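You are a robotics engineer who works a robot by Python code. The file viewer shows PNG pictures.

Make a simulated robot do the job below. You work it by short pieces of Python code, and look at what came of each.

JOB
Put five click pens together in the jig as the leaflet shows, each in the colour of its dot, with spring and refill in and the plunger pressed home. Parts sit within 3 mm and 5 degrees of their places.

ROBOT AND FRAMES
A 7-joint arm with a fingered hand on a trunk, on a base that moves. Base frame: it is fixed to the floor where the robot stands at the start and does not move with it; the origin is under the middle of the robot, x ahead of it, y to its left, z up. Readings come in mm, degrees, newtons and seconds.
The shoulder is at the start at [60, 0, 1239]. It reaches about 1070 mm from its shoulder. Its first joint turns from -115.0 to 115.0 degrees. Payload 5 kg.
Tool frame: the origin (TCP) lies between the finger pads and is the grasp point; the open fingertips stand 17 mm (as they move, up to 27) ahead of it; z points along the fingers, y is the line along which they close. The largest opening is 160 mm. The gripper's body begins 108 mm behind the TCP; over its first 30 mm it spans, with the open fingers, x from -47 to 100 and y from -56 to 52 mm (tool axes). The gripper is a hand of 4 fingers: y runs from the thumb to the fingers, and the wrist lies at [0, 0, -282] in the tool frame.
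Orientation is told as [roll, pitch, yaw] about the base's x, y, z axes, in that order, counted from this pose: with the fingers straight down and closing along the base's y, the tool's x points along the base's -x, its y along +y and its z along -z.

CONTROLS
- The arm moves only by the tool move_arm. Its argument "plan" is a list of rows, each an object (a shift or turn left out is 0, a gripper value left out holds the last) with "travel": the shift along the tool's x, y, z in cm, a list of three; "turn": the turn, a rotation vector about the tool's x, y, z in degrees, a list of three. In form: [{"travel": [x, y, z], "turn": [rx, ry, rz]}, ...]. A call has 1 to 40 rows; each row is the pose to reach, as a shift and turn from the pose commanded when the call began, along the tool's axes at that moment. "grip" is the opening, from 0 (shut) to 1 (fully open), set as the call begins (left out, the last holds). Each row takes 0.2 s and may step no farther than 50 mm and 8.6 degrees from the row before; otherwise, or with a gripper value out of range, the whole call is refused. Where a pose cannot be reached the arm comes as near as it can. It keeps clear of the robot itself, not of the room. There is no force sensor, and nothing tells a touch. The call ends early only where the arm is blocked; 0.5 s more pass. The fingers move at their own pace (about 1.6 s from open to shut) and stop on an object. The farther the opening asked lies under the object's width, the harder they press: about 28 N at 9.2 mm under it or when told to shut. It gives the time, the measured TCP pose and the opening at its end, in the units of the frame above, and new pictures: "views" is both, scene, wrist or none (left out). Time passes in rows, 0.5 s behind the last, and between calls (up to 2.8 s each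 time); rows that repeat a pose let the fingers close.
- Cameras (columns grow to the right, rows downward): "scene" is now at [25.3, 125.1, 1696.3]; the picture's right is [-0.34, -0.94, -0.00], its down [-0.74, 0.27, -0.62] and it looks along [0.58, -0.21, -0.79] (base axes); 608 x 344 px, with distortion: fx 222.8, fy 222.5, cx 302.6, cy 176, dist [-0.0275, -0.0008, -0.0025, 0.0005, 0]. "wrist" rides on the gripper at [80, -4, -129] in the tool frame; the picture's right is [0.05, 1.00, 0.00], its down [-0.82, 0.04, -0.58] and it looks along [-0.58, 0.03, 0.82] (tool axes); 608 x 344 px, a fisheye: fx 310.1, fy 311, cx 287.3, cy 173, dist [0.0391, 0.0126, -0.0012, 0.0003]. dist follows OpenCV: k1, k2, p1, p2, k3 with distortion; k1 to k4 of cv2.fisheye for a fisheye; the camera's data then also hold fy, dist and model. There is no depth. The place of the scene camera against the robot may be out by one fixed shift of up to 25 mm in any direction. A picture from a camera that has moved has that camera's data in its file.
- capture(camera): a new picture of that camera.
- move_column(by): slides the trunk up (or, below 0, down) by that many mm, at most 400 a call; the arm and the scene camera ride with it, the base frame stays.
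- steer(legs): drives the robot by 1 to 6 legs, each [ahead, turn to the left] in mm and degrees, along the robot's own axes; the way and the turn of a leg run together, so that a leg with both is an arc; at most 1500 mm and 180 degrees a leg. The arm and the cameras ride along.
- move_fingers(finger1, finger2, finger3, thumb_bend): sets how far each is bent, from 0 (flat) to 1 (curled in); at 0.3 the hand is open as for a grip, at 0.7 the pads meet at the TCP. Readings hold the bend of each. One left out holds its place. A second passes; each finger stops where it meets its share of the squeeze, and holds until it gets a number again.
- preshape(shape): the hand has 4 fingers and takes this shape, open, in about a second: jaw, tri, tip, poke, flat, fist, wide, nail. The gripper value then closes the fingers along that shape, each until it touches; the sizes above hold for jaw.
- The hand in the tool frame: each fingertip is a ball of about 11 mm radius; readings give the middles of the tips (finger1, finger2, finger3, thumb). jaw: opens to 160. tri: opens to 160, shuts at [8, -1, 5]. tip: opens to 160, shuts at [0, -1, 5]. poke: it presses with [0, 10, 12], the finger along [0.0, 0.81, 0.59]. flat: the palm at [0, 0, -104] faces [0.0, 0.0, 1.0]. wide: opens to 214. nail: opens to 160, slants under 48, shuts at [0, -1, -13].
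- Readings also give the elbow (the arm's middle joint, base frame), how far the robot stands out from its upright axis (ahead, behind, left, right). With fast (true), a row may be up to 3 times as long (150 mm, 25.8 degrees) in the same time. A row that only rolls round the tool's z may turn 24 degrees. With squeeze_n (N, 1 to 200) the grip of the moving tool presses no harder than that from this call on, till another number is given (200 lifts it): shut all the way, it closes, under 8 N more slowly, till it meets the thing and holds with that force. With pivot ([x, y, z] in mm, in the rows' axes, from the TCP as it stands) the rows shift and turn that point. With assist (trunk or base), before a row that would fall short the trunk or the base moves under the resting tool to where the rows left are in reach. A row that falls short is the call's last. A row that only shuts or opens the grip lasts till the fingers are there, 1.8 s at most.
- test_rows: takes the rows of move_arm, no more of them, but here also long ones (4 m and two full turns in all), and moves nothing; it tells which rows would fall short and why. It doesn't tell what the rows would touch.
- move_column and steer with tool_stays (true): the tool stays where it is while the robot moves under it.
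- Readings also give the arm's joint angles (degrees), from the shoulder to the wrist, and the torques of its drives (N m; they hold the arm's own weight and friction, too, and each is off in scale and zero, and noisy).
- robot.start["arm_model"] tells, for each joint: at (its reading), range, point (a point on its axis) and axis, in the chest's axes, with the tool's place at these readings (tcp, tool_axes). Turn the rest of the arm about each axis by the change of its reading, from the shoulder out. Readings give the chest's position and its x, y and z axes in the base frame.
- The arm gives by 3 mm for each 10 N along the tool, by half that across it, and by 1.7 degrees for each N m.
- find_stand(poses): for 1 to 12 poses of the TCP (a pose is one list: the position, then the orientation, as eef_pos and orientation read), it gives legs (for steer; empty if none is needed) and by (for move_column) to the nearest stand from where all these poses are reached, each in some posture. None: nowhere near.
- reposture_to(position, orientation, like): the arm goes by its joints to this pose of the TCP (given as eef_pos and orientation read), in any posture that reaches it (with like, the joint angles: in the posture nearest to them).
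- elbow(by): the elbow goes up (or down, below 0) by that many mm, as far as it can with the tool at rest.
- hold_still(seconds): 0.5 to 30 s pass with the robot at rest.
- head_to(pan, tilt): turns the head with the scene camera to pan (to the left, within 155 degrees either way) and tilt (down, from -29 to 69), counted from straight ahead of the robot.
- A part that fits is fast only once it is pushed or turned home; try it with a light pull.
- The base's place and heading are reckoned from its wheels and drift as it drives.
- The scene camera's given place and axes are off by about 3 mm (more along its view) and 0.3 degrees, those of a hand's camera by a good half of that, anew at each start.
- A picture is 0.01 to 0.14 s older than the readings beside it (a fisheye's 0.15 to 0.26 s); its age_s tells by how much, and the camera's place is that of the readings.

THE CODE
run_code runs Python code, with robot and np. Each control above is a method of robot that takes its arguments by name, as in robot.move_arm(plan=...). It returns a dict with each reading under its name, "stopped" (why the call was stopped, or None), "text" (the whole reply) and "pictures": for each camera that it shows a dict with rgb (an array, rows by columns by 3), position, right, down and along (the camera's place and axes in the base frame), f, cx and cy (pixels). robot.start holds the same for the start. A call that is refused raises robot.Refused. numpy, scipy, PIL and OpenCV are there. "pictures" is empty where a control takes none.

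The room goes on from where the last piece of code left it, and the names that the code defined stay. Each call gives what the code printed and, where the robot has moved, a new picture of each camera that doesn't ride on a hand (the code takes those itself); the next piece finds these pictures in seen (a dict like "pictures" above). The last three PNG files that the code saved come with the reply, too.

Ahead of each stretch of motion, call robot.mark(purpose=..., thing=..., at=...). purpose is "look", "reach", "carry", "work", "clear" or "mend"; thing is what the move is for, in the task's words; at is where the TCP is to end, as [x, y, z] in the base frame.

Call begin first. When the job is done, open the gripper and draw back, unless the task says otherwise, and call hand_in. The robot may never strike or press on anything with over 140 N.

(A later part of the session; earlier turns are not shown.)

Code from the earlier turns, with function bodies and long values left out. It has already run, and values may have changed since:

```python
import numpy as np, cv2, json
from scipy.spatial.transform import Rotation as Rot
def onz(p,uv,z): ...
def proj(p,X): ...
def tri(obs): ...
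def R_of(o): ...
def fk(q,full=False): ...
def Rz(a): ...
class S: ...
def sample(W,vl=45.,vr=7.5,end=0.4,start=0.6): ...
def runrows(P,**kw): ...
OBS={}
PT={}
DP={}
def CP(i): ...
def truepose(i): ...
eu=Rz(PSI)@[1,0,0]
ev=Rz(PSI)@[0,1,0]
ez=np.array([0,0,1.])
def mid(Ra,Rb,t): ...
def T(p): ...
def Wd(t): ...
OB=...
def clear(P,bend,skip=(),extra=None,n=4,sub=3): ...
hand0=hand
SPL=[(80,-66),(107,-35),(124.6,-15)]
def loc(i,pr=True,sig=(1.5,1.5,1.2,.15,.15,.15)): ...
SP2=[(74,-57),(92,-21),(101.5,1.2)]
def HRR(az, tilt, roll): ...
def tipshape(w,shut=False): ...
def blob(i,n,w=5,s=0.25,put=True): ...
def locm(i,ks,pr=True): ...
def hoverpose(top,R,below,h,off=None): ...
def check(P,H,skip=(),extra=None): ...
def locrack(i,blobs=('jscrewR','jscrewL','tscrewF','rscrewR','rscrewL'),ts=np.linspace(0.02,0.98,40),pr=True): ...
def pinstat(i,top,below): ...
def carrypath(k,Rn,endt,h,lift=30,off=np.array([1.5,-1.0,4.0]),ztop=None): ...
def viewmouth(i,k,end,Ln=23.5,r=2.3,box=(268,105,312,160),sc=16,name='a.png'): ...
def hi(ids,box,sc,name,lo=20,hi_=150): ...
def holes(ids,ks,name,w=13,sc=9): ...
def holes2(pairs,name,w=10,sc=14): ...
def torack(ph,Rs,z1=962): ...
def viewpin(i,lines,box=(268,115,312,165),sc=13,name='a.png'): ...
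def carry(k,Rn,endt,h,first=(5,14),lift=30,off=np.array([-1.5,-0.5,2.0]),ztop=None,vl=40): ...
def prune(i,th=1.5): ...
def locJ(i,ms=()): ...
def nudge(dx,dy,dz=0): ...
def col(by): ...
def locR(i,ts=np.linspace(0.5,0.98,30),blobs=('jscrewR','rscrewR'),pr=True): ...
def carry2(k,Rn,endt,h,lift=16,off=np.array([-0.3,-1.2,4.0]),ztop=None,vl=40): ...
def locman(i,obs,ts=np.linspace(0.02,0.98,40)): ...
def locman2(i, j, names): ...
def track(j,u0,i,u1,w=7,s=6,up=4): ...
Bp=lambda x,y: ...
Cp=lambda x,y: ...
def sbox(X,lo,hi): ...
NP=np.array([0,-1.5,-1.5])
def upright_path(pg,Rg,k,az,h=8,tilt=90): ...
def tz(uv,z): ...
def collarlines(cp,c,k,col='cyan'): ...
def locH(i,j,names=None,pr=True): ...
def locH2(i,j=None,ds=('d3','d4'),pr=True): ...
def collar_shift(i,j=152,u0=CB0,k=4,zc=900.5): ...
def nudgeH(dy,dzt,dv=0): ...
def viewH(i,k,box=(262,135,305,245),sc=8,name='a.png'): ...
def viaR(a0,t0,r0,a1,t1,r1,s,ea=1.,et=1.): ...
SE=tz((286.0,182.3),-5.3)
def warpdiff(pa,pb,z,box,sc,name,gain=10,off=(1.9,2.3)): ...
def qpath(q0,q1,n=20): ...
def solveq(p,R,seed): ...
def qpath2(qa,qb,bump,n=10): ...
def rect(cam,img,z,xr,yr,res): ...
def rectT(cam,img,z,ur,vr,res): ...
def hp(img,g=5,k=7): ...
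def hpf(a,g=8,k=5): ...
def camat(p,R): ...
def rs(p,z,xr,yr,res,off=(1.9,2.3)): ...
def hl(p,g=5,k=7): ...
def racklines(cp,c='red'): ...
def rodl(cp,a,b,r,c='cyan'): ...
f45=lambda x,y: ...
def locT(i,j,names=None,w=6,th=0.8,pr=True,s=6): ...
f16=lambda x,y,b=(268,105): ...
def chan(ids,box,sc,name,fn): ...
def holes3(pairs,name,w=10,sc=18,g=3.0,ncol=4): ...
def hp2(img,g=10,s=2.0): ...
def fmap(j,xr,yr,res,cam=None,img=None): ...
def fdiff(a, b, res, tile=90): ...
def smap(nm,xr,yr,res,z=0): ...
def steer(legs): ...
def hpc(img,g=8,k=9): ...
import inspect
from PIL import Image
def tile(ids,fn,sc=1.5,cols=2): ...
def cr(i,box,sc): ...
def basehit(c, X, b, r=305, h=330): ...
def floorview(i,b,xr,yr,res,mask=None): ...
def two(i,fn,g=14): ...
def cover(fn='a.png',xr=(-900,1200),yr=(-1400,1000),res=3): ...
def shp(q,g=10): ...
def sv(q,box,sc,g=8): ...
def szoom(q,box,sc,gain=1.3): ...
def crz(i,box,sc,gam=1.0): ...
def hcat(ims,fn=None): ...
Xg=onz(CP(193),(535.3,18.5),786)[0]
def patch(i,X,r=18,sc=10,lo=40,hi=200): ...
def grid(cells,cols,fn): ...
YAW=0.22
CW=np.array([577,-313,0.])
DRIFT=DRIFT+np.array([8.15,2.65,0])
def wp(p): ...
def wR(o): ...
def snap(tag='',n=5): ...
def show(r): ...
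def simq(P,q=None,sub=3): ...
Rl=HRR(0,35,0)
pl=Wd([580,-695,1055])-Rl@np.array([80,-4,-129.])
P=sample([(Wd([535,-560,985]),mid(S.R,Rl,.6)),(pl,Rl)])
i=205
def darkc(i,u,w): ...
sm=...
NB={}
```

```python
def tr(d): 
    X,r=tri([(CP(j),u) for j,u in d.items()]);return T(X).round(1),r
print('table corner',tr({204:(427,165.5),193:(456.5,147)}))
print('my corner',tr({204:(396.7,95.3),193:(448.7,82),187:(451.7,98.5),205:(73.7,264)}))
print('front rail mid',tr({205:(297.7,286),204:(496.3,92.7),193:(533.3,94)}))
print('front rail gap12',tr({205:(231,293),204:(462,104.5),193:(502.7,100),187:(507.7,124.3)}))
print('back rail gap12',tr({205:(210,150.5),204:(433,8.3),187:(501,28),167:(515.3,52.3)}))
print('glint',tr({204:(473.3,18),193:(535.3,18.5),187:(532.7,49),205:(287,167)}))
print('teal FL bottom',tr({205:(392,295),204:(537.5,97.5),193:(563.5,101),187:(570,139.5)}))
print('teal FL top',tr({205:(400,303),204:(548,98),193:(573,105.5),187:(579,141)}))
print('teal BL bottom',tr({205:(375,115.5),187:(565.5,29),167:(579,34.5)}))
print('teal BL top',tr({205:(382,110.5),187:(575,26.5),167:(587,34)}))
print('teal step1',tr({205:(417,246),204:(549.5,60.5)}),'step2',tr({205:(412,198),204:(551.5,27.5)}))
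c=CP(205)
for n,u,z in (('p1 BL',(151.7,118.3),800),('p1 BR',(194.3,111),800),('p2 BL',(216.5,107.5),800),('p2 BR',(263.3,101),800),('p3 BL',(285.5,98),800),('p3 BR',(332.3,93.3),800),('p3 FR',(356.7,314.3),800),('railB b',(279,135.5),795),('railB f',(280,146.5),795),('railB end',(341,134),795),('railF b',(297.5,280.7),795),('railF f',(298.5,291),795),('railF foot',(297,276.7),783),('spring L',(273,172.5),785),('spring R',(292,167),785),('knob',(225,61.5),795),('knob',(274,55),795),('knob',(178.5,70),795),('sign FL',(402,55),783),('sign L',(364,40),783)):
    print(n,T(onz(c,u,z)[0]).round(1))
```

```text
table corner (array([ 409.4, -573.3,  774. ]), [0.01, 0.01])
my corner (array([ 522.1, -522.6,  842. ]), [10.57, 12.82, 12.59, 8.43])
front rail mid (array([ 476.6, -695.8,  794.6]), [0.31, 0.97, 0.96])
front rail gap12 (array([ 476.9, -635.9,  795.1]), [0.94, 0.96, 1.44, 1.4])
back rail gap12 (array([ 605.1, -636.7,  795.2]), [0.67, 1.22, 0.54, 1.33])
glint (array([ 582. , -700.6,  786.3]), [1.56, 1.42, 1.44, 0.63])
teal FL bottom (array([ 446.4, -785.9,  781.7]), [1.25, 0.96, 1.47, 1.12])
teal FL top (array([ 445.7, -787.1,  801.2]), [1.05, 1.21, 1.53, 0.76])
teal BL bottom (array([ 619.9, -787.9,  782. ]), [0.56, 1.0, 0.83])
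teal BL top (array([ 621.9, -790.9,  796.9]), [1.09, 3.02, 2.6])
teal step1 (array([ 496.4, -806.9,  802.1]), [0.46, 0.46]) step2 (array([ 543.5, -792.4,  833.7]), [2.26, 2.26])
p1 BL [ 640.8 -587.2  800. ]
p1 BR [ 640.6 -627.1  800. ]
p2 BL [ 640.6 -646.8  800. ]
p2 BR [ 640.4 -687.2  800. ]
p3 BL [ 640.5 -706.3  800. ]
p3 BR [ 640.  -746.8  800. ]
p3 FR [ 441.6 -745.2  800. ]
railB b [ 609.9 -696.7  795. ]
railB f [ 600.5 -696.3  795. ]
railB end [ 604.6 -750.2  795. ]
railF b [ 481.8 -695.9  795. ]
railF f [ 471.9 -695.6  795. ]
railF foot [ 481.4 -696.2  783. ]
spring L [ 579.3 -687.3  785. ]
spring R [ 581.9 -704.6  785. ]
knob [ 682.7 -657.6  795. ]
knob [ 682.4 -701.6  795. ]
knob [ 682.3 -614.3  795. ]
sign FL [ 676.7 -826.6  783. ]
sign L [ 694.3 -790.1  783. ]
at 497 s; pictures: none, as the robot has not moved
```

```python
for i in (147,148,149,150,151,158,159,160,161,162,163,164,165,54,55,56,57): print(i,S.pics[i]['tag'],S.pics[i]['tips'],np.round(T(truepose(i)[0]),1) if i in DP else np.round(T(S.pics[i]['eef']),1))
W=Image.new('RGB',(1920,1280))
for n,i in enumerate((148,149,150,151,161,162,163,164)): W.paste(crz(i,(258,120,318,200),8,gam=.7),((n%4)*480,(n//4)*640))
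W.save('a.png')
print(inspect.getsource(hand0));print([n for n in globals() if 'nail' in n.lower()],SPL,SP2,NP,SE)
```

```text
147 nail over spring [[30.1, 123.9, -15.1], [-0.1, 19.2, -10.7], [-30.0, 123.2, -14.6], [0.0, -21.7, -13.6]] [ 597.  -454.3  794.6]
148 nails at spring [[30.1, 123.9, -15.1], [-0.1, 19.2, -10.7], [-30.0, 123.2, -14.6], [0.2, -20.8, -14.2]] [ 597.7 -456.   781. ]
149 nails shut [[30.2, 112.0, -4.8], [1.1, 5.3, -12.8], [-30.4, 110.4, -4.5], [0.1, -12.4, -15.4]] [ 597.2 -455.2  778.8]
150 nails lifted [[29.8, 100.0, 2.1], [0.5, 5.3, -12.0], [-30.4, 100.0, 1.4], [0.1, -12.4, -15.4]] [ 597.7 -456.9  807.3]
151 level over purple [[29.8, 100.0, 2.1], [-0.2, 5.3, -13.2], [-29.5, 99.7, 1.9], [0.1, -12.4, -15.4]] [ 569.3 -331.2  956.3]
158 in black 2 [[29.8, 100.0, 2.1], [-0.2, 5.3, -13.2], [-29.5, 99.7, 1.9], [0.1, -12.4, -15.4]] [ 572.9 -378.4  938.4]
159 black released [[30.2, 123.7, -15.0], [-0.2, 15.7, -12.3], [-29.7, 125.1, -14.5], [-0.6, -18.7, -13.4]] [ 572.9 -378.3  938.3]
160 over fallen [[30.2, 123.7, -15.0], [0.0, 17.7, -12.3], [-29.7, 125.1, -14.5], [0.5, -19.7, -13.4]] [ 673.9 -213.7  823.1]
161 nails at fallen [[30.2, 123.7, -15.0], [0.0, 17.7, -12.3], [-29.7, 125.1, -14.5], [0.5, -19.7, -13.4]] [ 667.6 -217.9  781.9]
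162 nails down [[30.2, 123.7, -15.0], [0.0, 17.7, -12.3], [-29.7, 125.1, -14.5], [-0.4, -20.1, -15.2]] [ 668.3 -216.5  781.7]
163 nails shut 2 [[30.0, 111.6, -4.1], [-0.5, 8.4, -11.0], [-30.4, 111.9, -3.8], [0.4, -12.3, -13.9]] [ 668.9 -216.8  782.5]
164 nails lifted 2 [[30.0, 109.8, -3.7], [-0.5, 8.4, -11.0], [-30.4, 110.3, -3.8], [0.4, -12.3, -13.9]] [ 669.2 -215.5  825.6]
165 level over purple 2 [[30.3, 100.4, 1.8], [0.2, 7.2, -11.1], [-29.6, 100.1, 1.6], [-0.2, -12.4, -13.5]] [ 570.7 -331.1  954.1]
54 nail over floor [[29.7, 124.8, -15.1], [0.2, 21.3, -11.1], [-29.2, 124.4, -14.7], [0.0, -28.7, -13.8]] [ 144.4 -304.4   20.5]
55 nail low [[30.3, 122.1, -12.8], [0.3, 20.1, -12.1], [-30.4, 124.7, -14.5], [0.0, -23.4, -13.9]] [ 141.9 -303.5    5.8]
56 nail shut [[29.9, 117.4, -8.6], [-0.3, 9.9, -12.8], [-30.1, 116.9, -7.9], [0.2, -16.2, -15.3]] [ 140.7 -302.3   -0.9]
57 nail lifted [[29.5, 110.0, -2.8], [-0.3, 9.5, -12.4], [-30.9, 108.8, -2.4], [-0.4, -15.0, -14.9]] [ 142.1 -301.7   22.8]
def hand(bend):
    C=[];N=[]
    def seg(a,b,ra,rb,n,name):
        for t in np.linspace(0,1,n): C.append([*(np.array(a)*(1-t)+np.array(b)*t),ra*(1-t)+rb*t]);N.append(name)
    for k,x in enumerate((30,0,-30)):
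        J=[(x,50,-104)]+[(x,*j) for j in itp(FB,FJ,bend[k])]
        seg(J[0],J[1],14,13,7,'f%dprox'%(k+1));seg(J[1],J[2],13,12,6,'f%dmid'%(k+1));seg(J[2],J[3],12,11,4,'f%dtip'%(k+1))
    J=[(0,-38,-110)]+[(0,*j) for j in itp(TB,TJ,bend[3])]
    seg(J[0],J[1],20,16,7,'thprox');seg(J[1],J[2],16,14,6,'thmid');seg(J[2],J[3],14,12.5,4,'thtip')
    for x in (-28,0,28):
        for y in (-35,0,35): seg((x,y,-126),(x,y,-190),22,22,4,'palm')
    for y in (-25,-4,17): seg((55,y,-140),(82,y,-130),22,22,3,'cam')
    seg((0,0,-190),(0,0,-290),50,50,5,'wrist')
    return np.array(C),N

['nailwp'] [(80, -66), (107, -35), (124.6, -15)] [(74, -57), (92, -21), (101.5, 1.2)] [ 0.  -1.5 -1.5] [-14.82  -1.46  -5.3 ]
at 497 s; pictures: a.png
```

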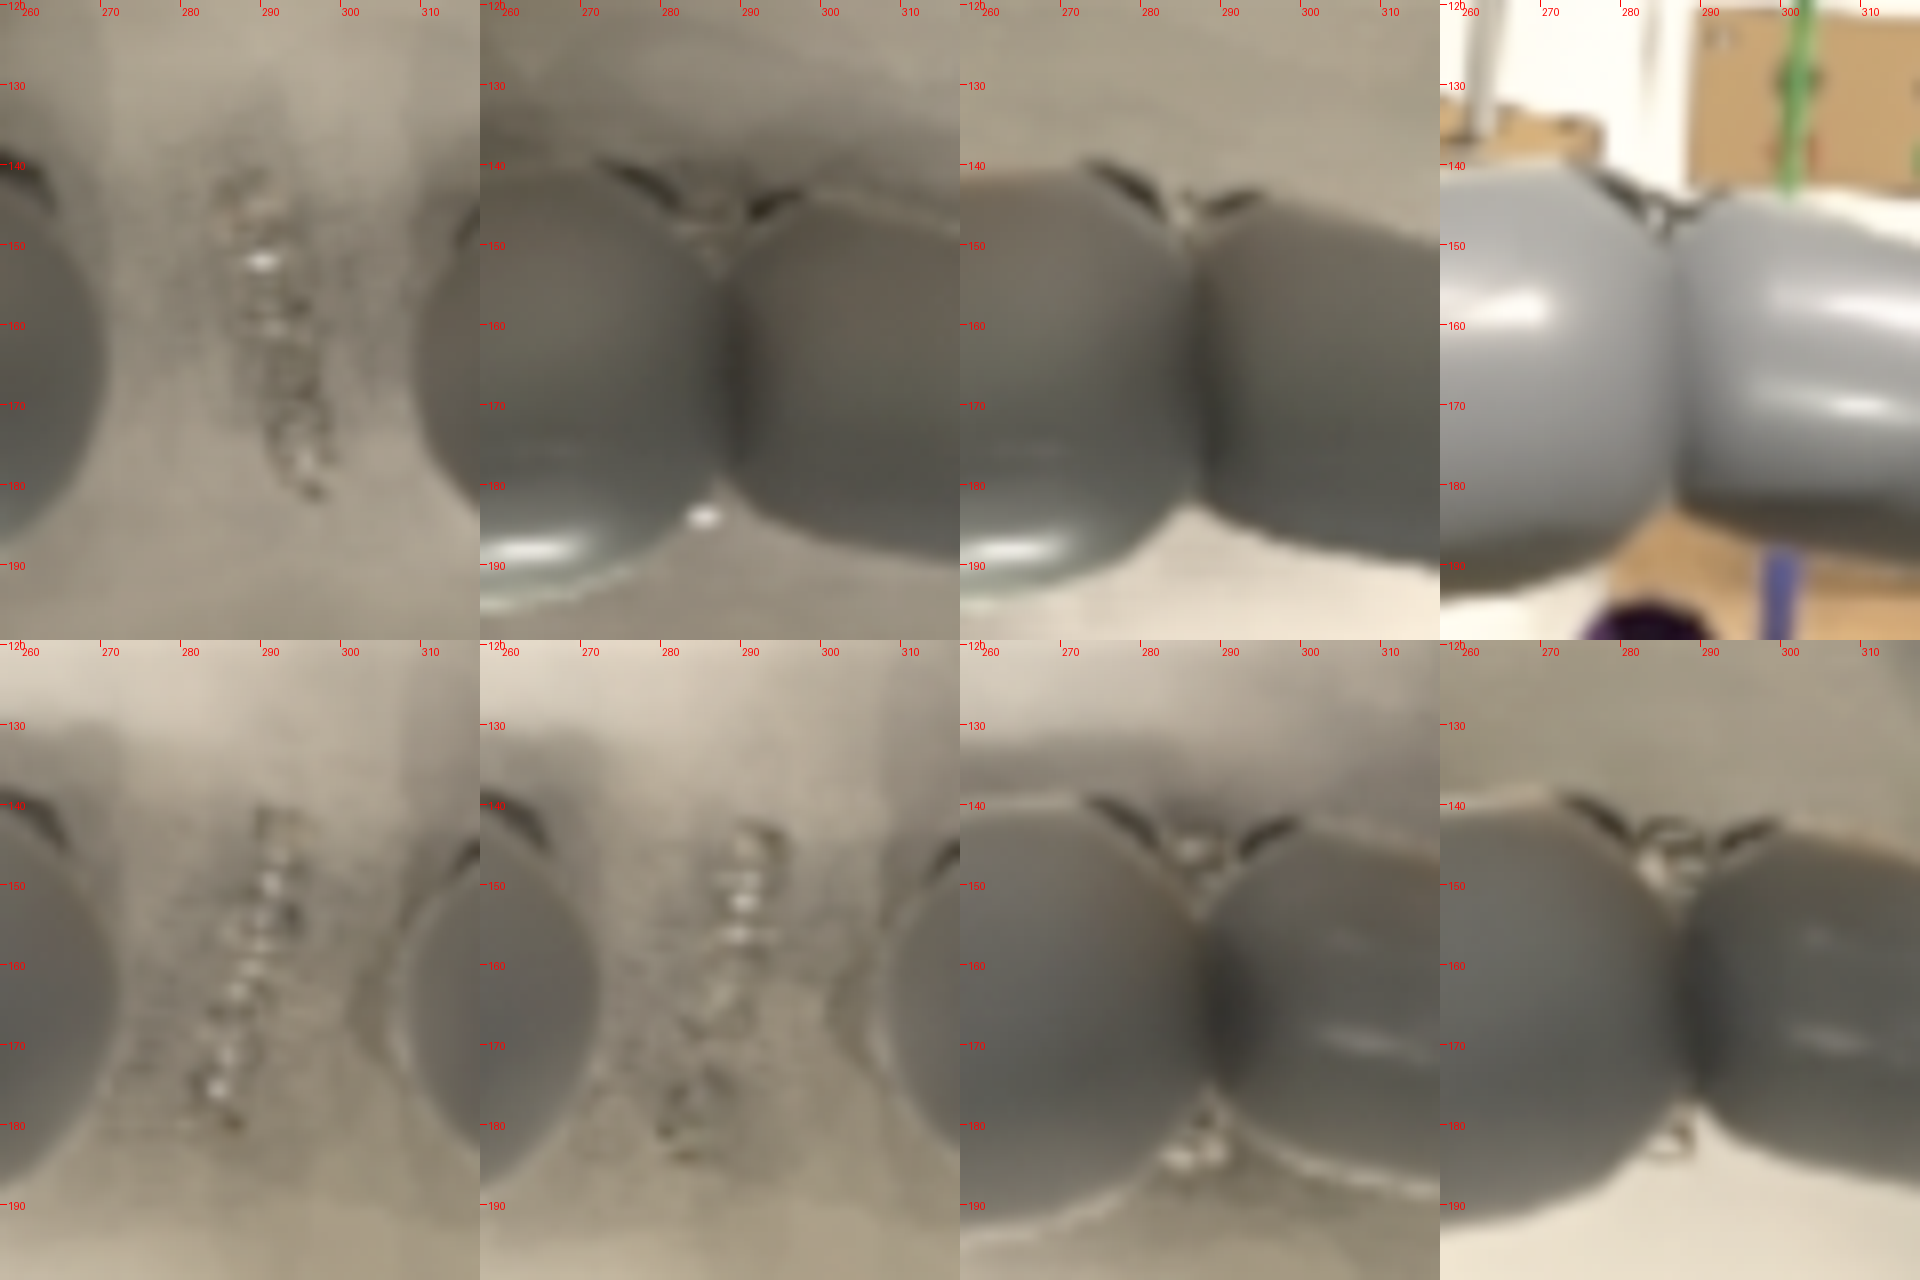

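```python
def sbox(u0,u1,v0,v1,z0,z1):
    c=np.array([u0+u1,v0+v1,z0+z1])/2;h=np.abs(np.array([u1-u0,v1-v0,z1-z0]))/2
    def f(X):
        q=np.abs(X-c)-h;return np.linalg.norm(np.maximum(q,0),axis=1)+np.minimum(q.max(1),0)
    return f
OB.pop('next',None)
OB['ntable']=sbox(411,950,-571,-1200,750,782)
OB['plate1']=sbox(441,641,-587,-627,795,800);OB['plate2']=sbox(441,641,-646.5,-687,795,800);OB['plate3']=sbox(441,641,-706.3,-746.5,795,800)
OB['railB']=sbox(600,610,-583,-750,782,795);OB['railF']=sbox(472,482,-583,-750,782,795);OB['spine']=sbox(472,610,-656,-677,782,787)
OB['teal']=sbox(445,622,-786,-990,782,803);OB['teal2']=sbox(495,622,-800,-975,782,835);OB['teal3']=sbox(543,622,-795,-975,782,865)
for a,u in enumerate((682.5,722)):
    for b,v in enumerate((-614,-658,-702)): OB['knob%d%d'%(a,b)]=sbox(u-8,u+8,v+8,v-8,782,803)
OB['sign']=sbox(675,705,-785,-1000,782,890)
for k,X in NB.items(): PT[k]=X*[1,1,0]+ez*799
c=CP(205)
for n,u in (('c1',(186.7,228.7)),('c2',(254,221)),('c3',(323.3,211.7)),('b2',(247,168.3)),('b3',(317.3,159.3)),('f3',(329.3,262.3))):
    PT['hole'+n]=onz(c,u,799.5)[0];print(n,T(PT['hole'+n]).round(1))
print(np.linalg.norm(onz(c,(313.3,211.7),799.5)-onz(c,(333.5,211.7),799.5)),S.last['fingertips'])
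TH=np.array(S.last['fingertips'][3])
Rd=HRR(0,15,-25)
def thpose(X,R=None): return X-(Rd if R is None else R)@TH-np.array([-0.5,-0.6,-0.3])
ph=thpose(PT['holec3']+ez*27)
P=sample([(ph,Rd)],end=.3)
check(P+[(ph-ez*20,Rd),(ph-ez*20-28*eu-14*ev,Rd)],tipshape(160),skip=('plate3',))
clear([(ph-ez*20+60*ev,Rd),(ph-ez*20-28*eu+78*ev,Rd)],tipshape(160),skip=('plate2','plate3'))
print(T(ph))
```

```text
c1 [ 541.2 -606.8  799.5]
c2 [ 541.  -666.2  799.5]
c3 [ 540.9 -725.4  799.5]
b2 [ 585.7 -666.4  799.5]
b3 [ 585.4 -726.   799.5]
f3 [ 496.  -725.3  799.5]
17.335455795226746 [[29.8, 123.7, -14.6], [0.1, 91.1, 5.3], [-29.3, 122.6, -13.6], [-0.4, -92.7, 3.6]]
q range [ 18.  65. -28.  88. -54. -30. 123.] [ 32.  76. -11.  98. -46. -10. 130.] max step [3.6 3.1 3.9 2.1 2.1 5.3 2.4]
Traceback (most recent call last):
  File "code418", line 24, in <module>
    check(P+[(ph-ez*20,Rd),(ph-ez*20-28*eu-14*ev,Rd)],tipshape(160),skip=('plate3',))
    ~~~~~^^^^^^^^^^^^^^^^^^^^^^^^^^^^^^^^^^^^^^^^^^^^^^^^^^^^^^^^^^^^^^^^^^^^^^^^^^^^
  File "code203", line 5, in check
    clear(P,H,skip=skip,extra=extra)
    ~~~~~^^^^^^^^^^^^^^^^^^^^^^^^^^^
  File "code45", line 47, in clear
    dd=fn(X)-C[:,3];m=dd.argmin()
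       ~~^^^
  File "code266", line 4, in <lambda>
    OB['table']=lambda X:sbox(X,[513,-556,700],[900,0,781.5])
                         ~~~~^^^^^^^^^^^^^^^^^^^^^^^^^^^^^^^^
TypeError: sbox() missing 3 required positional arguments: 'v1', 'z0', and 'z1'
at 497 s; pictures: none, as the robot has not moved
```

```python
mkbox=sbox
def sbox(X,lo,hi):
    lo=np.array(lo,float);hi=np.array(hi,float);q=np.abs(X-(lo+hi)/2)-np.abs(hi-lo)/2
    return np.linalg.norm(np.maximum(q,0),axis=1)+np.minimum(q.max(1),0)
check(P+[(ph-ez*20,Rd),(ph-ez*20-28*eu-14*ev,Rd)],tipshape(160),skip=('plate3',))
clear([(ph+60*ev,Rd),(ph-ez*20+60*ev,Rd),(ph-ez*20-28*eu+78*ev,Rd)],tipshape(160),skip=('plate2','plate3'),n=6)
print(T(ph))
```

```text
q range [ 18.  65. -28.  88. -54. -30. 123.] [ 32.  76. -11.  98. -46. -10. 130.] max step [3.6 3.1 3.9 2.1 2.1 5.3 2.4]
8 rows; nearest: [(15.9, 'ntable', 'thtip', 6), (24.5, 'teal3', 'f2tip', 6), (25.0, 'railF', 'thtip', 7), (25.1, 'plate2', 'thmid', 6)]
every row is in reach
3 rows; nearest: [(10.9, 'spine', 'thtip', 1), (11.0, 'plate1', 'thtip', 2), (15.9, 'ntable', 'thtip', 1), (24.5, 'teal3', 'f2tip', 1), (25.0, 'railF', 'thtip', 2), (39.2, 'teal2', 'f2tip', 1)]
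[ 526.18 -805.93  869.22]
at 497 s; pictures: scene
```

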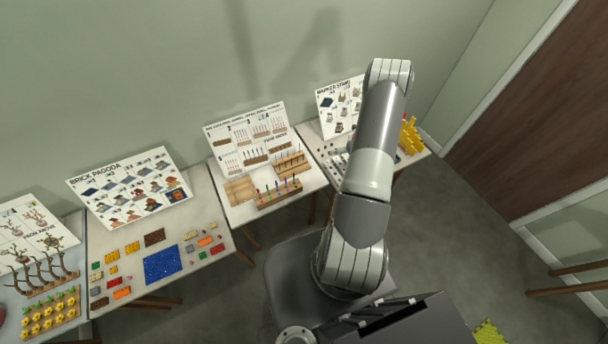

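```python
print('yellow rest',T(onz(CP(205),(572,130),783)[0]).round(),T(onz(CP(205),(577,225),783)[0]).round())
robot.mark(purpose='mend',thing='white plate over the lost spring',at=list(np.round(ph)))
runrows(P)
S.last=robot.hold_still(seconds=0.5)
snap('thumb over plate 3',8);DP[S.i]=DP[205].copy()
tile([S.i],'a.png',sc=3,cols=1)
for n in ('s1B','s2B','s3B','s1F','s2F','s3F','holec1','holec2','holec3','holeb2','holeb3','holef3'): print(n,(proj(CP(S.i),PT[n])[0]*3+1).round())
```

```text
yellow rest [  583. -1056.   783.] [  464. -1053.   783.]
t 498.2 stop None T [ 528.1 -806.6  870.9] w 158.9 q [19.5, 72.3, -24.4, 89.7, -51.7, -9.0, 124.0] chest 1362.8
   err [ 2.  -0.3  1.7] [0.36 0.01 0.35]
pic 206 thumb over plate 3
s1B [-219.  184.]
s2B [20. 91.]
s3B [299.  14.]
s1F [ 70. 860.]
s2F [270. 802.]
s3F [492. 736.]
holec1 [-92. 559.]
holec2 [130. 485.]
holec3 [382. 410.]
holeb2 [ 65. 281.]
holeb3 [334. 204.]
holef3 [439. 595.]
at 499 s; pictures: scene, a.png
```

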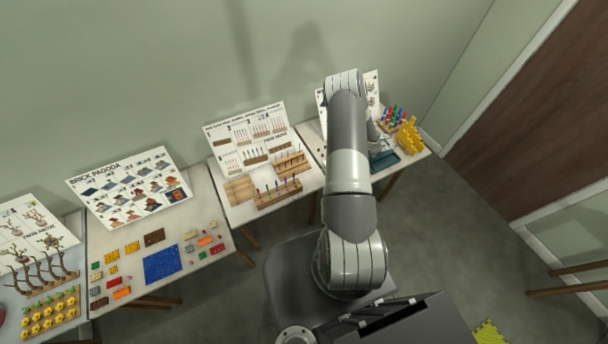

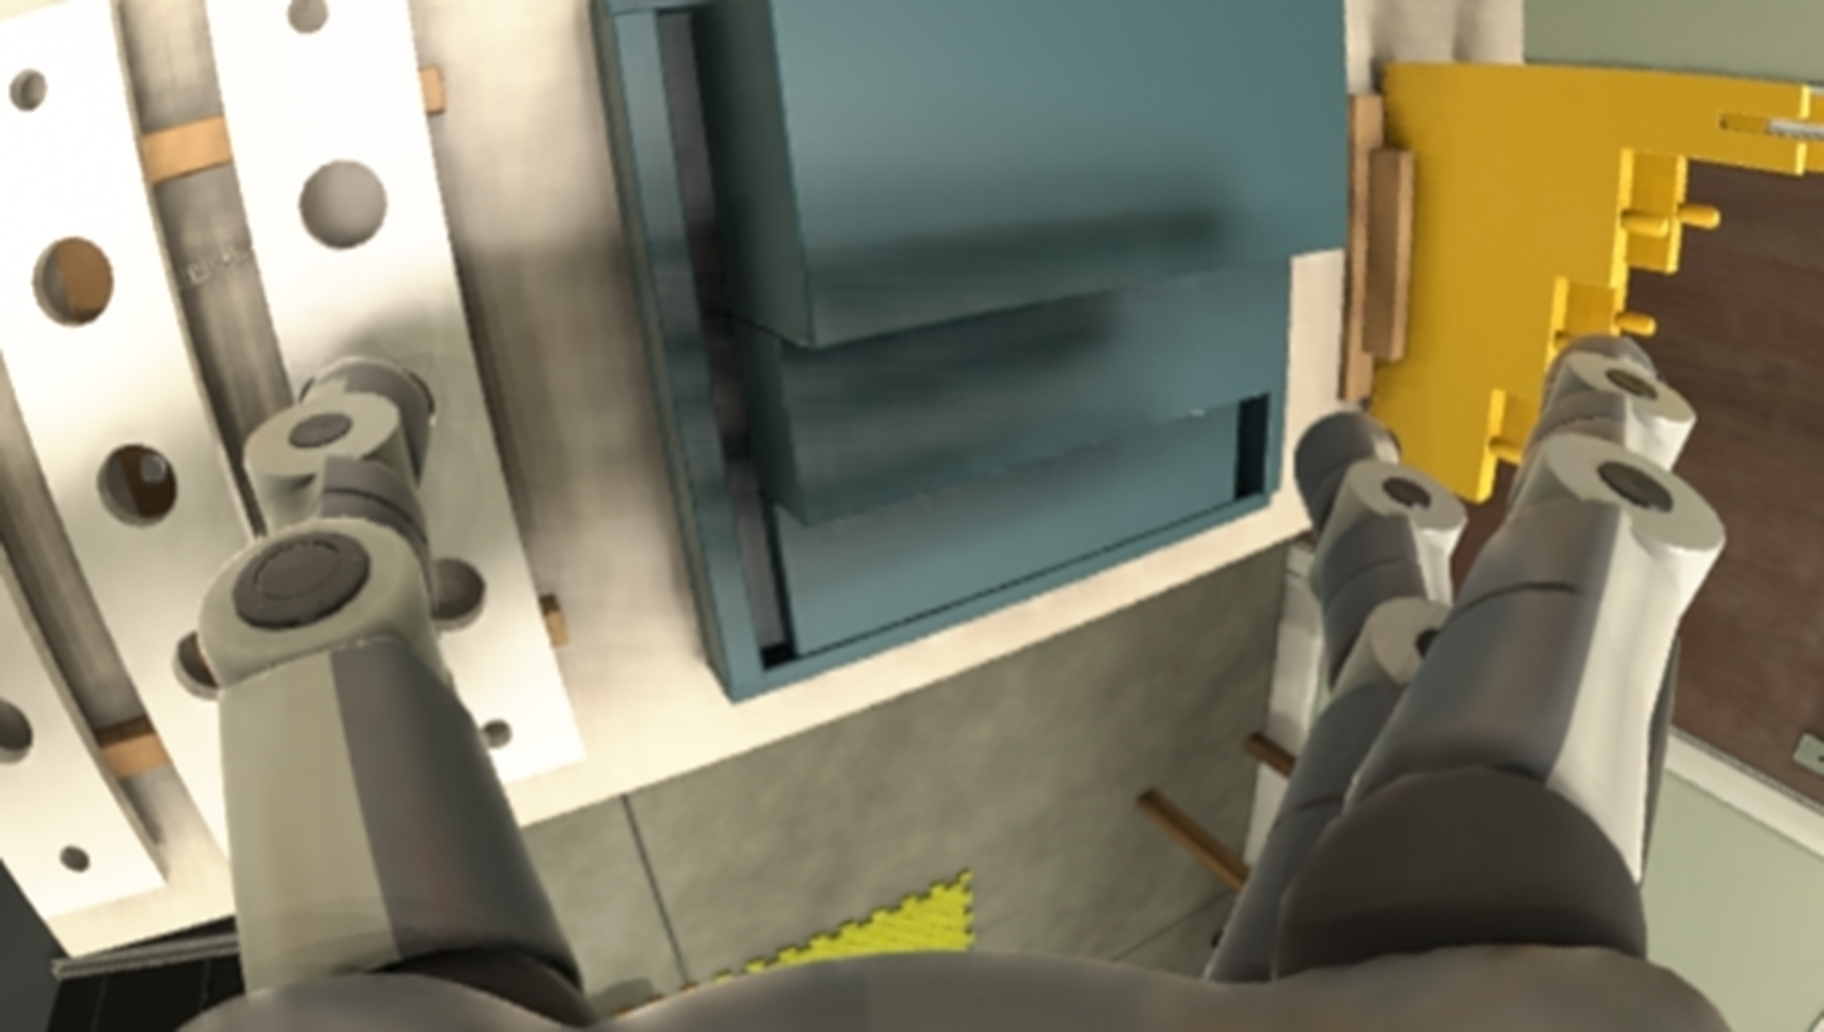

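```python
i=206
for n,(x,y) in dict(s2B=(28,90),s3B=(307,13),s1F=(75,858),s3F=(497,733),holec2=(138,484),holeb2=(73,281),holeb3=(342,204)).items(): OBS[(i,n)]=((x+.5)/3-.5,(y+.5)/3-.5,0.4)
for k in NB: PT[k]=PT[k]*[1,1,0]+ez*799.5
loc(i)
pt,Rt=truepose(i);th=pt+Rt@np.array(S.last['fingertips'][3]);print('thumb',T(th).round(1),'hole',T(PT['holec3']).round(1))
print('b3 hole',tr({205:(317.3,159.3),206:(113.7,67.7)}),'teal top',tr({205:(429,140),206:(268,115)}))
print('rail end',tr({205:(341.3,139.5),206:(148,36.5)}))
print('spring L',T(onz(CP(206),(63.5,92.5),784.2)[0]).round(1),'R',T(onz(CP(206),(82,85.5),784.2)[0]).round(1))
crz(206,(45,60,105,115),16,gam=.8).save('a.png')
```

```text
loc 206 [-0.32  3.13  1.66  0.02  0.09 -0.04] sd [0.3  0.22 0.48] res {'s2B': [-0.0, 0.2], 's3B': [-0.1, 0.2], 's1F': [-0.0, -0.0], 's3F': [0.2, 0.5], 'holec2': [-0.2, -0.3], 'holeb2': [0.0, -0.3], 'holeb3': [-0.0, -0.2]}
thumb [ 544.8 -722.6  830.7] hole [ 540.9 -725.4  799.5]
b3 hole (array([ 585.3, -726. ,  799.5]), [0.07, 0.07]) teal top (array([ 579.3, -751.4,  965.7]), [9.2, 9.2])
rail end (array([ 600.1, -750.8,  790.3]), [0.05, 0.05])
spring L [ 578.3 -687.5  784.2] R [ 579.4 -701.   784.2]
at 499 s; pictures: a.png
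```

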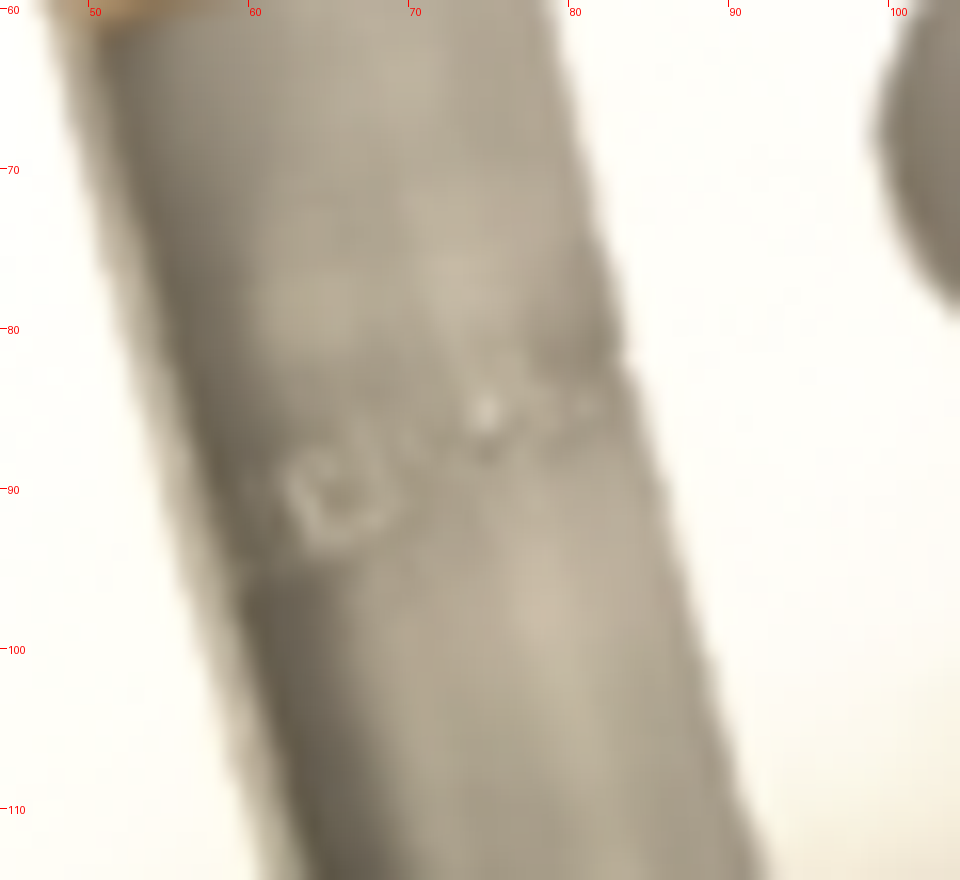

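```python
d=PT['holec3']+ez*7.8-th
p1=S.p+d
robot.mark(purpose='mend',thing='white plate over the lost spring',at=list(np.round(p1-28*eu-14*ev)))
runrows([(p1+ez*10,S.R),(p1+ez*3,S.R),(p1,S.R),(p1-4*eu-2*ev,S.R),(p1-8*eu-4*ev,S.R)])
snap('plate 3 drawn',6);DP[S.i]=DP[206].copy();print(S.last['fingertips'],S.last['joint torques'])
tile([S.i],'a.png',sc=3,cols=1)
for n in ('s2B','s3B','s1F','s3F','holec2','holeb2','holeb3','holef3'): print(n,(proj(CP(S.i),PT[n])[0]*3+1).round())
```

```text
t 500.1 stop None T [ 517.2 -814.7  848. ] w 158.9 q [20.5, 75.3, -25.1, 88.1, -49.3, -11.4, 123.4] chest 1362.8
   err [ 3.2 -1.4  2.1] [ 0.79 -0.35 -0.06]
pic 207 plate 3 drawn
[[29.8, 123.7, -14.6], [0.1, 91.1, 5.3], [-29.3, 122.6, -13.6], [-0.4, -92.7, 3.6]] [1.33, -25.04, -6.66, -4.78, -0.12, 0.31, -0.2]
s2B [-55.  41.]
s3B [248. -51.]
s1F [ 12. 886.]
s3F [467. 757.]
holec2 [ 63. 476.]
holeb2 [ -9. 250.]
holeb3 [285. 160.]
holef3 [405. 600.]
at 500 s; pictures: scene, a.png
```

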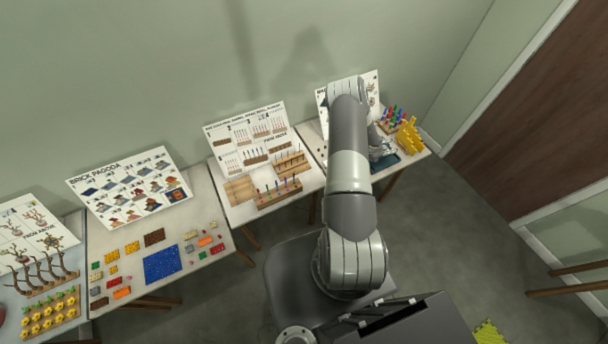

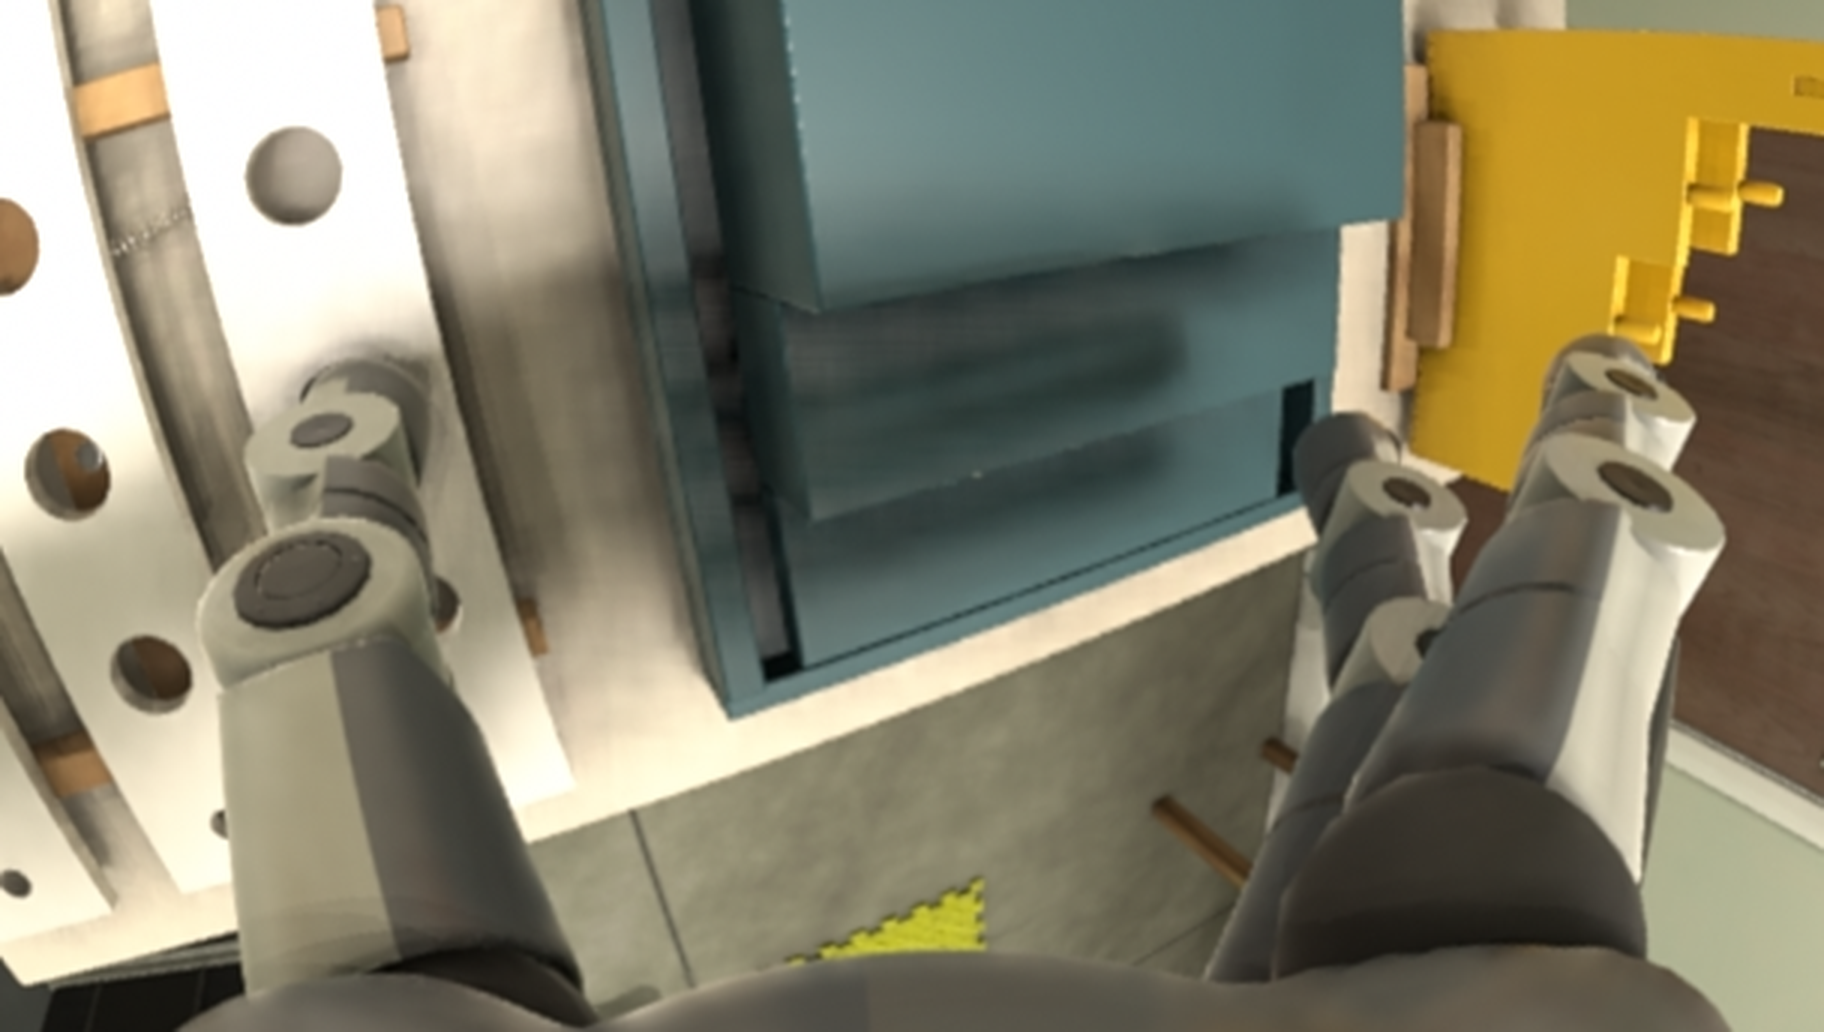

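```python
i=207
for n,(x,y) in dict(s1F=(15,883),holec2=(67,474)).items(): OBS[(i,n)]=((x+.5)/3-.5,(y+.5)/3-.5,0.4)
# fixed marks of the right table, from the two views before
for n,a,b in (('tealFL',(400,303),(245.3,233.7)),('railFend',(357,282),(189,214)),('railBend',(341.3,139.5),(148,36.5))):
    X,r=tri([(CP(205),a),(CP(206),b)]);PT[n]=X;OBS[(206,n)]=(*proj(CP(206),X)[0],0.4);print(n,T(X).round(1),r)
locT(207,206,names=['tealFL','railBend'],w=5)
pt,Rt=truepose(i);th=pt+Rt@np.array(S.last['fingertips'][3]);print('thumb',T(th).round(1))
print('b3 now',T(onz(CP(i),(97.7,58),799.5)[0]).round(1),'was',T(PT['holeb3']).round(1),'FR corner',T(onz(CP(i),(191.3,262.3),800)[0]).round(1),'was',T(onz(CP(206),(194.7,252),800)[0]).round(1))
```

```text
tealFL [ 444.7 -787.1  803. ] [0.8, 0.8]
railFend [ 469.9 -749.9  791.5] [0.12, 0.12]
railBend [ 600.1 -750.8  790.3] [0.05, 0.05]
loc 207 [-0.6   4.09  1.95  0.03  0.1   0.04] sd [0.28 0.22 0.41] res {'s1F': [-0.1, 0.1], 'holec2': [0.1, -0.4], 'tealFL': [0.3, 0.2], 'railBend': [-0.4, 0.1]}
thumb [ 534.3 -728.3  810. ]
b3 now [ 582.1 -726.   799.5] was [ 585.4 -726.   799.5] FR corner [ 437.7 -746.1  800. ] was [ 440.7 -745.2  800. ]
at 500 s; pictures: none, as the robot has not moved
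```

```python
def at(X): return (S.p+(Wd(X)-th),S.R)
W=[at([531,-730.3,808]),at([524,-734,807.8]),at([517,-738,807.8]),at([512.5,-740.5,807.8]),at([511.2,-741.2,807.8]),at([511.8,-740.8,815]),at([516,-730,828]),at([530,-695,830]),at([539,-672,824]),at([541,-666.2,820])]
clear(W,tipshape(160),skip=('plate3',))
robot.mark(purpose='mend',thing='white plates over the lost spring',at=list(np.round(W[-1][0])))
runrows(W);S.last=robot.hold_still(seconds=0.5)
snap('thumb over plate 2',8);DP[S.i]=DP[207].copy()
tile([S.i],'a.png',sc=3,cols=1)
for n in ('s1B','s2B','s1F','s2F','holec1','holeb2','tealFL','railFend','railBend'): print(n,(proj(CP(S.i),PT[n])[0]*3+1).round())
```

```text
10 rows; nearest: [(4.5, 'plate2', 'thtip', 9), (10.3, 'ntable', 'thtip', 1), (16.4, 'railF', 'thtip', 4), (17.5, 'spine', 'thtip', 9)]
t 502.3 stop None T [ 522.5 -751.2  856.6] w 158.8 q [8.5, 74.6, -31.0, 97.1, -36.5, -15.9, 122.4] chest 1362.7
   err [ 1.8 -0.4  0.8] [ 0.18 -0.11 -0.  ]
pic 208 thumb over plate 2
s1B [-20.  48.]
s2B [277. -35.]
s1F [243. 811.]
s2F [477. 741.]
holec1 [ 94. 470.]
holeb2 [313. 168.]
tealFL [943. 633.]
railFend [785. 574.]
railBend [707.  28.]
at 503 s; pictures: scene, a.png
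```

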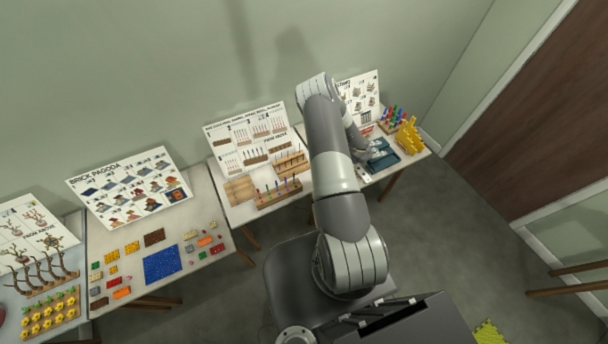

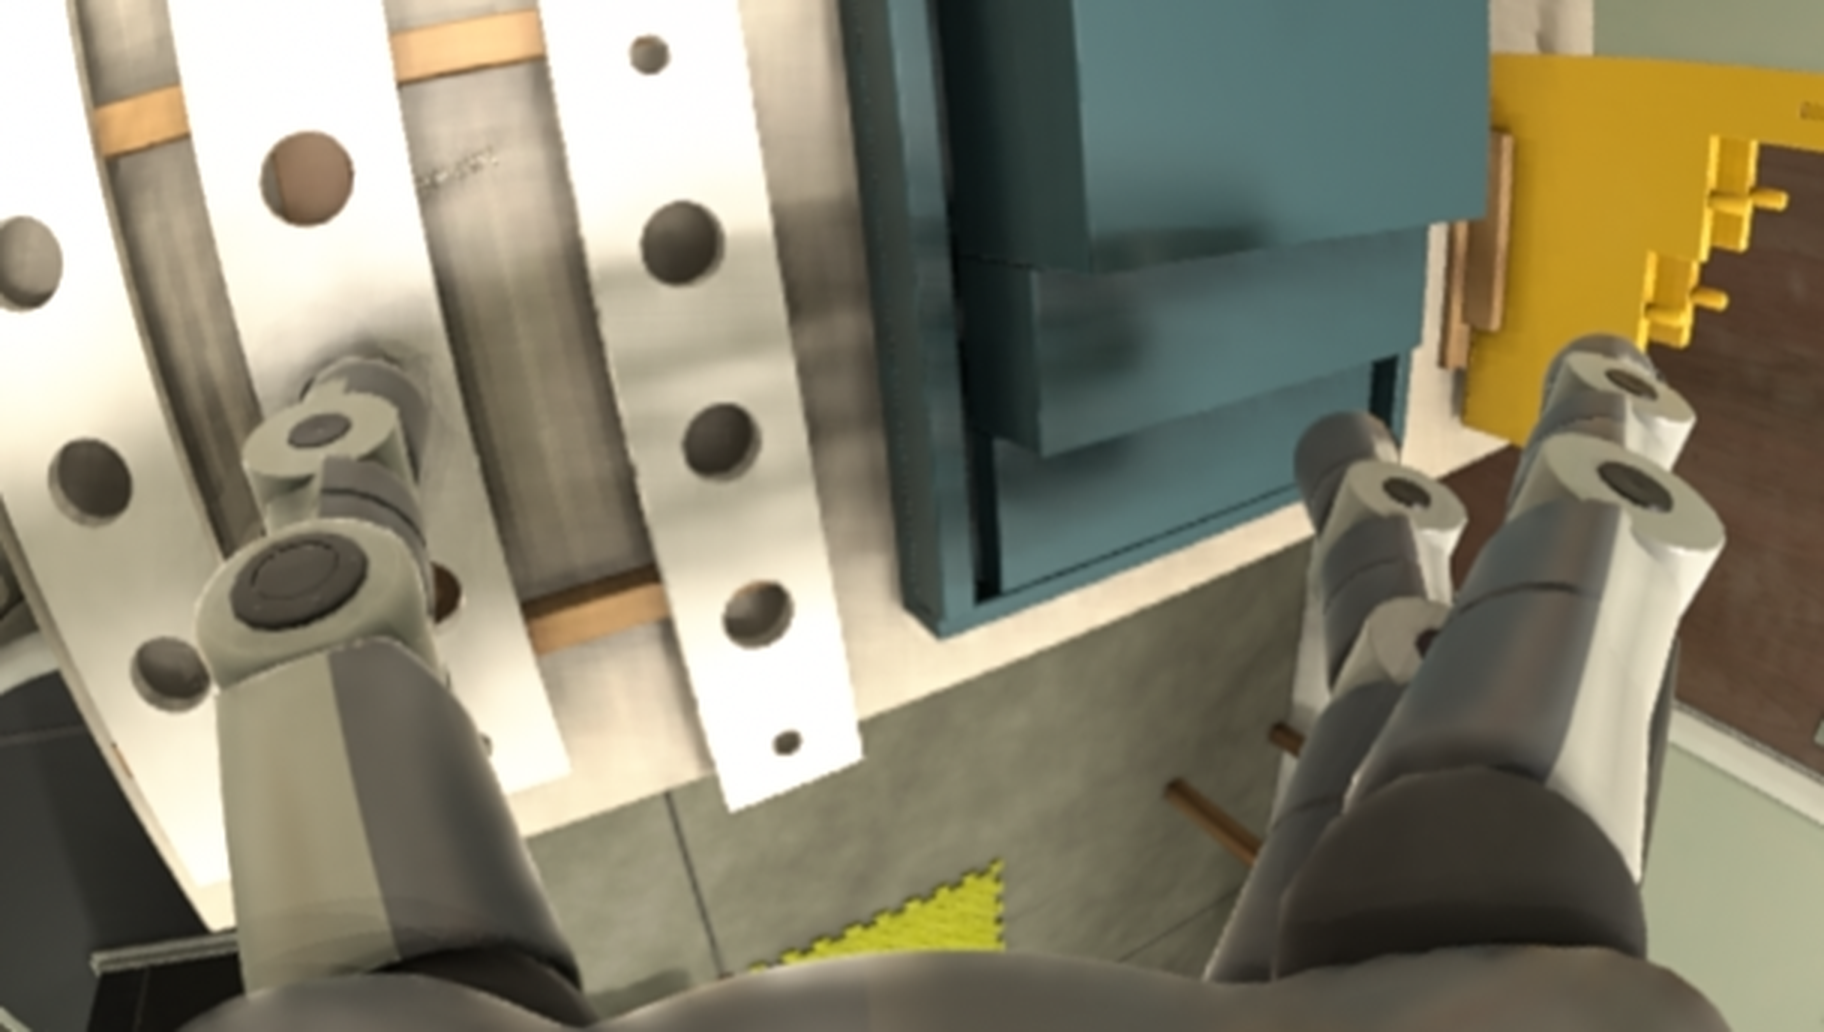

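```python
i=208
for n,(x,y) in dict(holec1=(91,481),holeb2=(307,179),tealFL=(942,640)).items(): OBS[(i,n)]=((x+.5)/3-.5,(y+.5)/3-.5,0.4)
PT['holeb1']=onz(CP(205),(179.3,177),799.5)[0];PT['holef1']=onz(CP(205),(195,277.7),799.5)[0]
for n,(x,y) in dict(holef1=(171,674)).items(): OBS[(i,n)]=((x+.5)/3-.5,(y+.5)/3-.5,0.4)
loc(i)
pt,Rt=truepose(i);th=pt+Rt@np.array(S.last['fingertips'][3]);print('thumb',T(th).round(1))
for n,u in (('s3B',(649,54)),('b3',(682,243)),('c3',(721,441)),('f3',(758,614)),('s3F',(787,742))): print(n,T(onz(CP(i),((u[0]+.5)/3-.5,(u[1]+.5)/3-.5),799.5)[0]).round(1))
print('spring R',T(onz(CP(i),(165,52),784.2)[0]).round(1))
```

```text
loc 208 [ 1.05  3.2   1.1   0.05 -0.   -0.11] sd [0.26 0.25 0.39] res {'holec1': [0.1, 0.2], 'holeb2': [0.1, -0.2], 'tealFL': [-0.0, 0.1], 'holef1': [-0.2, -0.1]}
thumb [ 538.9 -667.2  816.5]
s3B [ 596.7 -736.4  799.5]
b3 [ 557.2 -737.3  799.5]
c3 [ 512.8 -738.5  799.5]
f3 [ 468.  -739.8  799.5]
s3F [ 428.3 -740.9  799.5]
spring R [ 581.9 -704.   784.2]
at 503 s; pictures: none, as the robot has not moved
```

```python
W=[at([540.5,-666.5,811]),at([541,-666.2,807.6]),at([537,-663.7,807.5]),at([529,-658.4,807.5]),at([520,-652.5,807.5]),at([513.5,-648.3,807.5]),at([511.5,-647,807.5]),at([512,-647.4,814]),at([514,-648,835]),at([522,-645,862])]
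clear(W,tipshape(160),skip=('plate2','plate3'))
robot.mark(purpose='mend',thing='white plates over the lost spring',at=list(np.round(W[-1][0])))
runrows(W)
snap('plates apart',8);DP[S.i]=DP[208].copy()
tile([S.i],'a.png',sc=3,cols=1)
hcat([crz(176,(230,45,300,115),9),crz(205,(15,50,75,90),12),crz(168,(20,20,140,110),7)],'b.png')
```

```text
10 rows; nearest: [(8.5, 'spine', 'thtip', 4), (11.4, 'plate1', 'thtip', 6), (13.5, 'ntable', 'thtip', 6), (19.8, 'railF', 'thtip', 6)]
t 505.3 stop None T [ 506.9 -728.8  904.7] w 158.5 q [4.3, 68.2, -33.9, 106.1, -37.0, -18.4, 123.7] chest 1363.5
   err [3.  0.1 3.4] [ 0.18 -0.11  0.2 ]
pic 209 plates apart
at 505 s; pictures: scene, a.png
```

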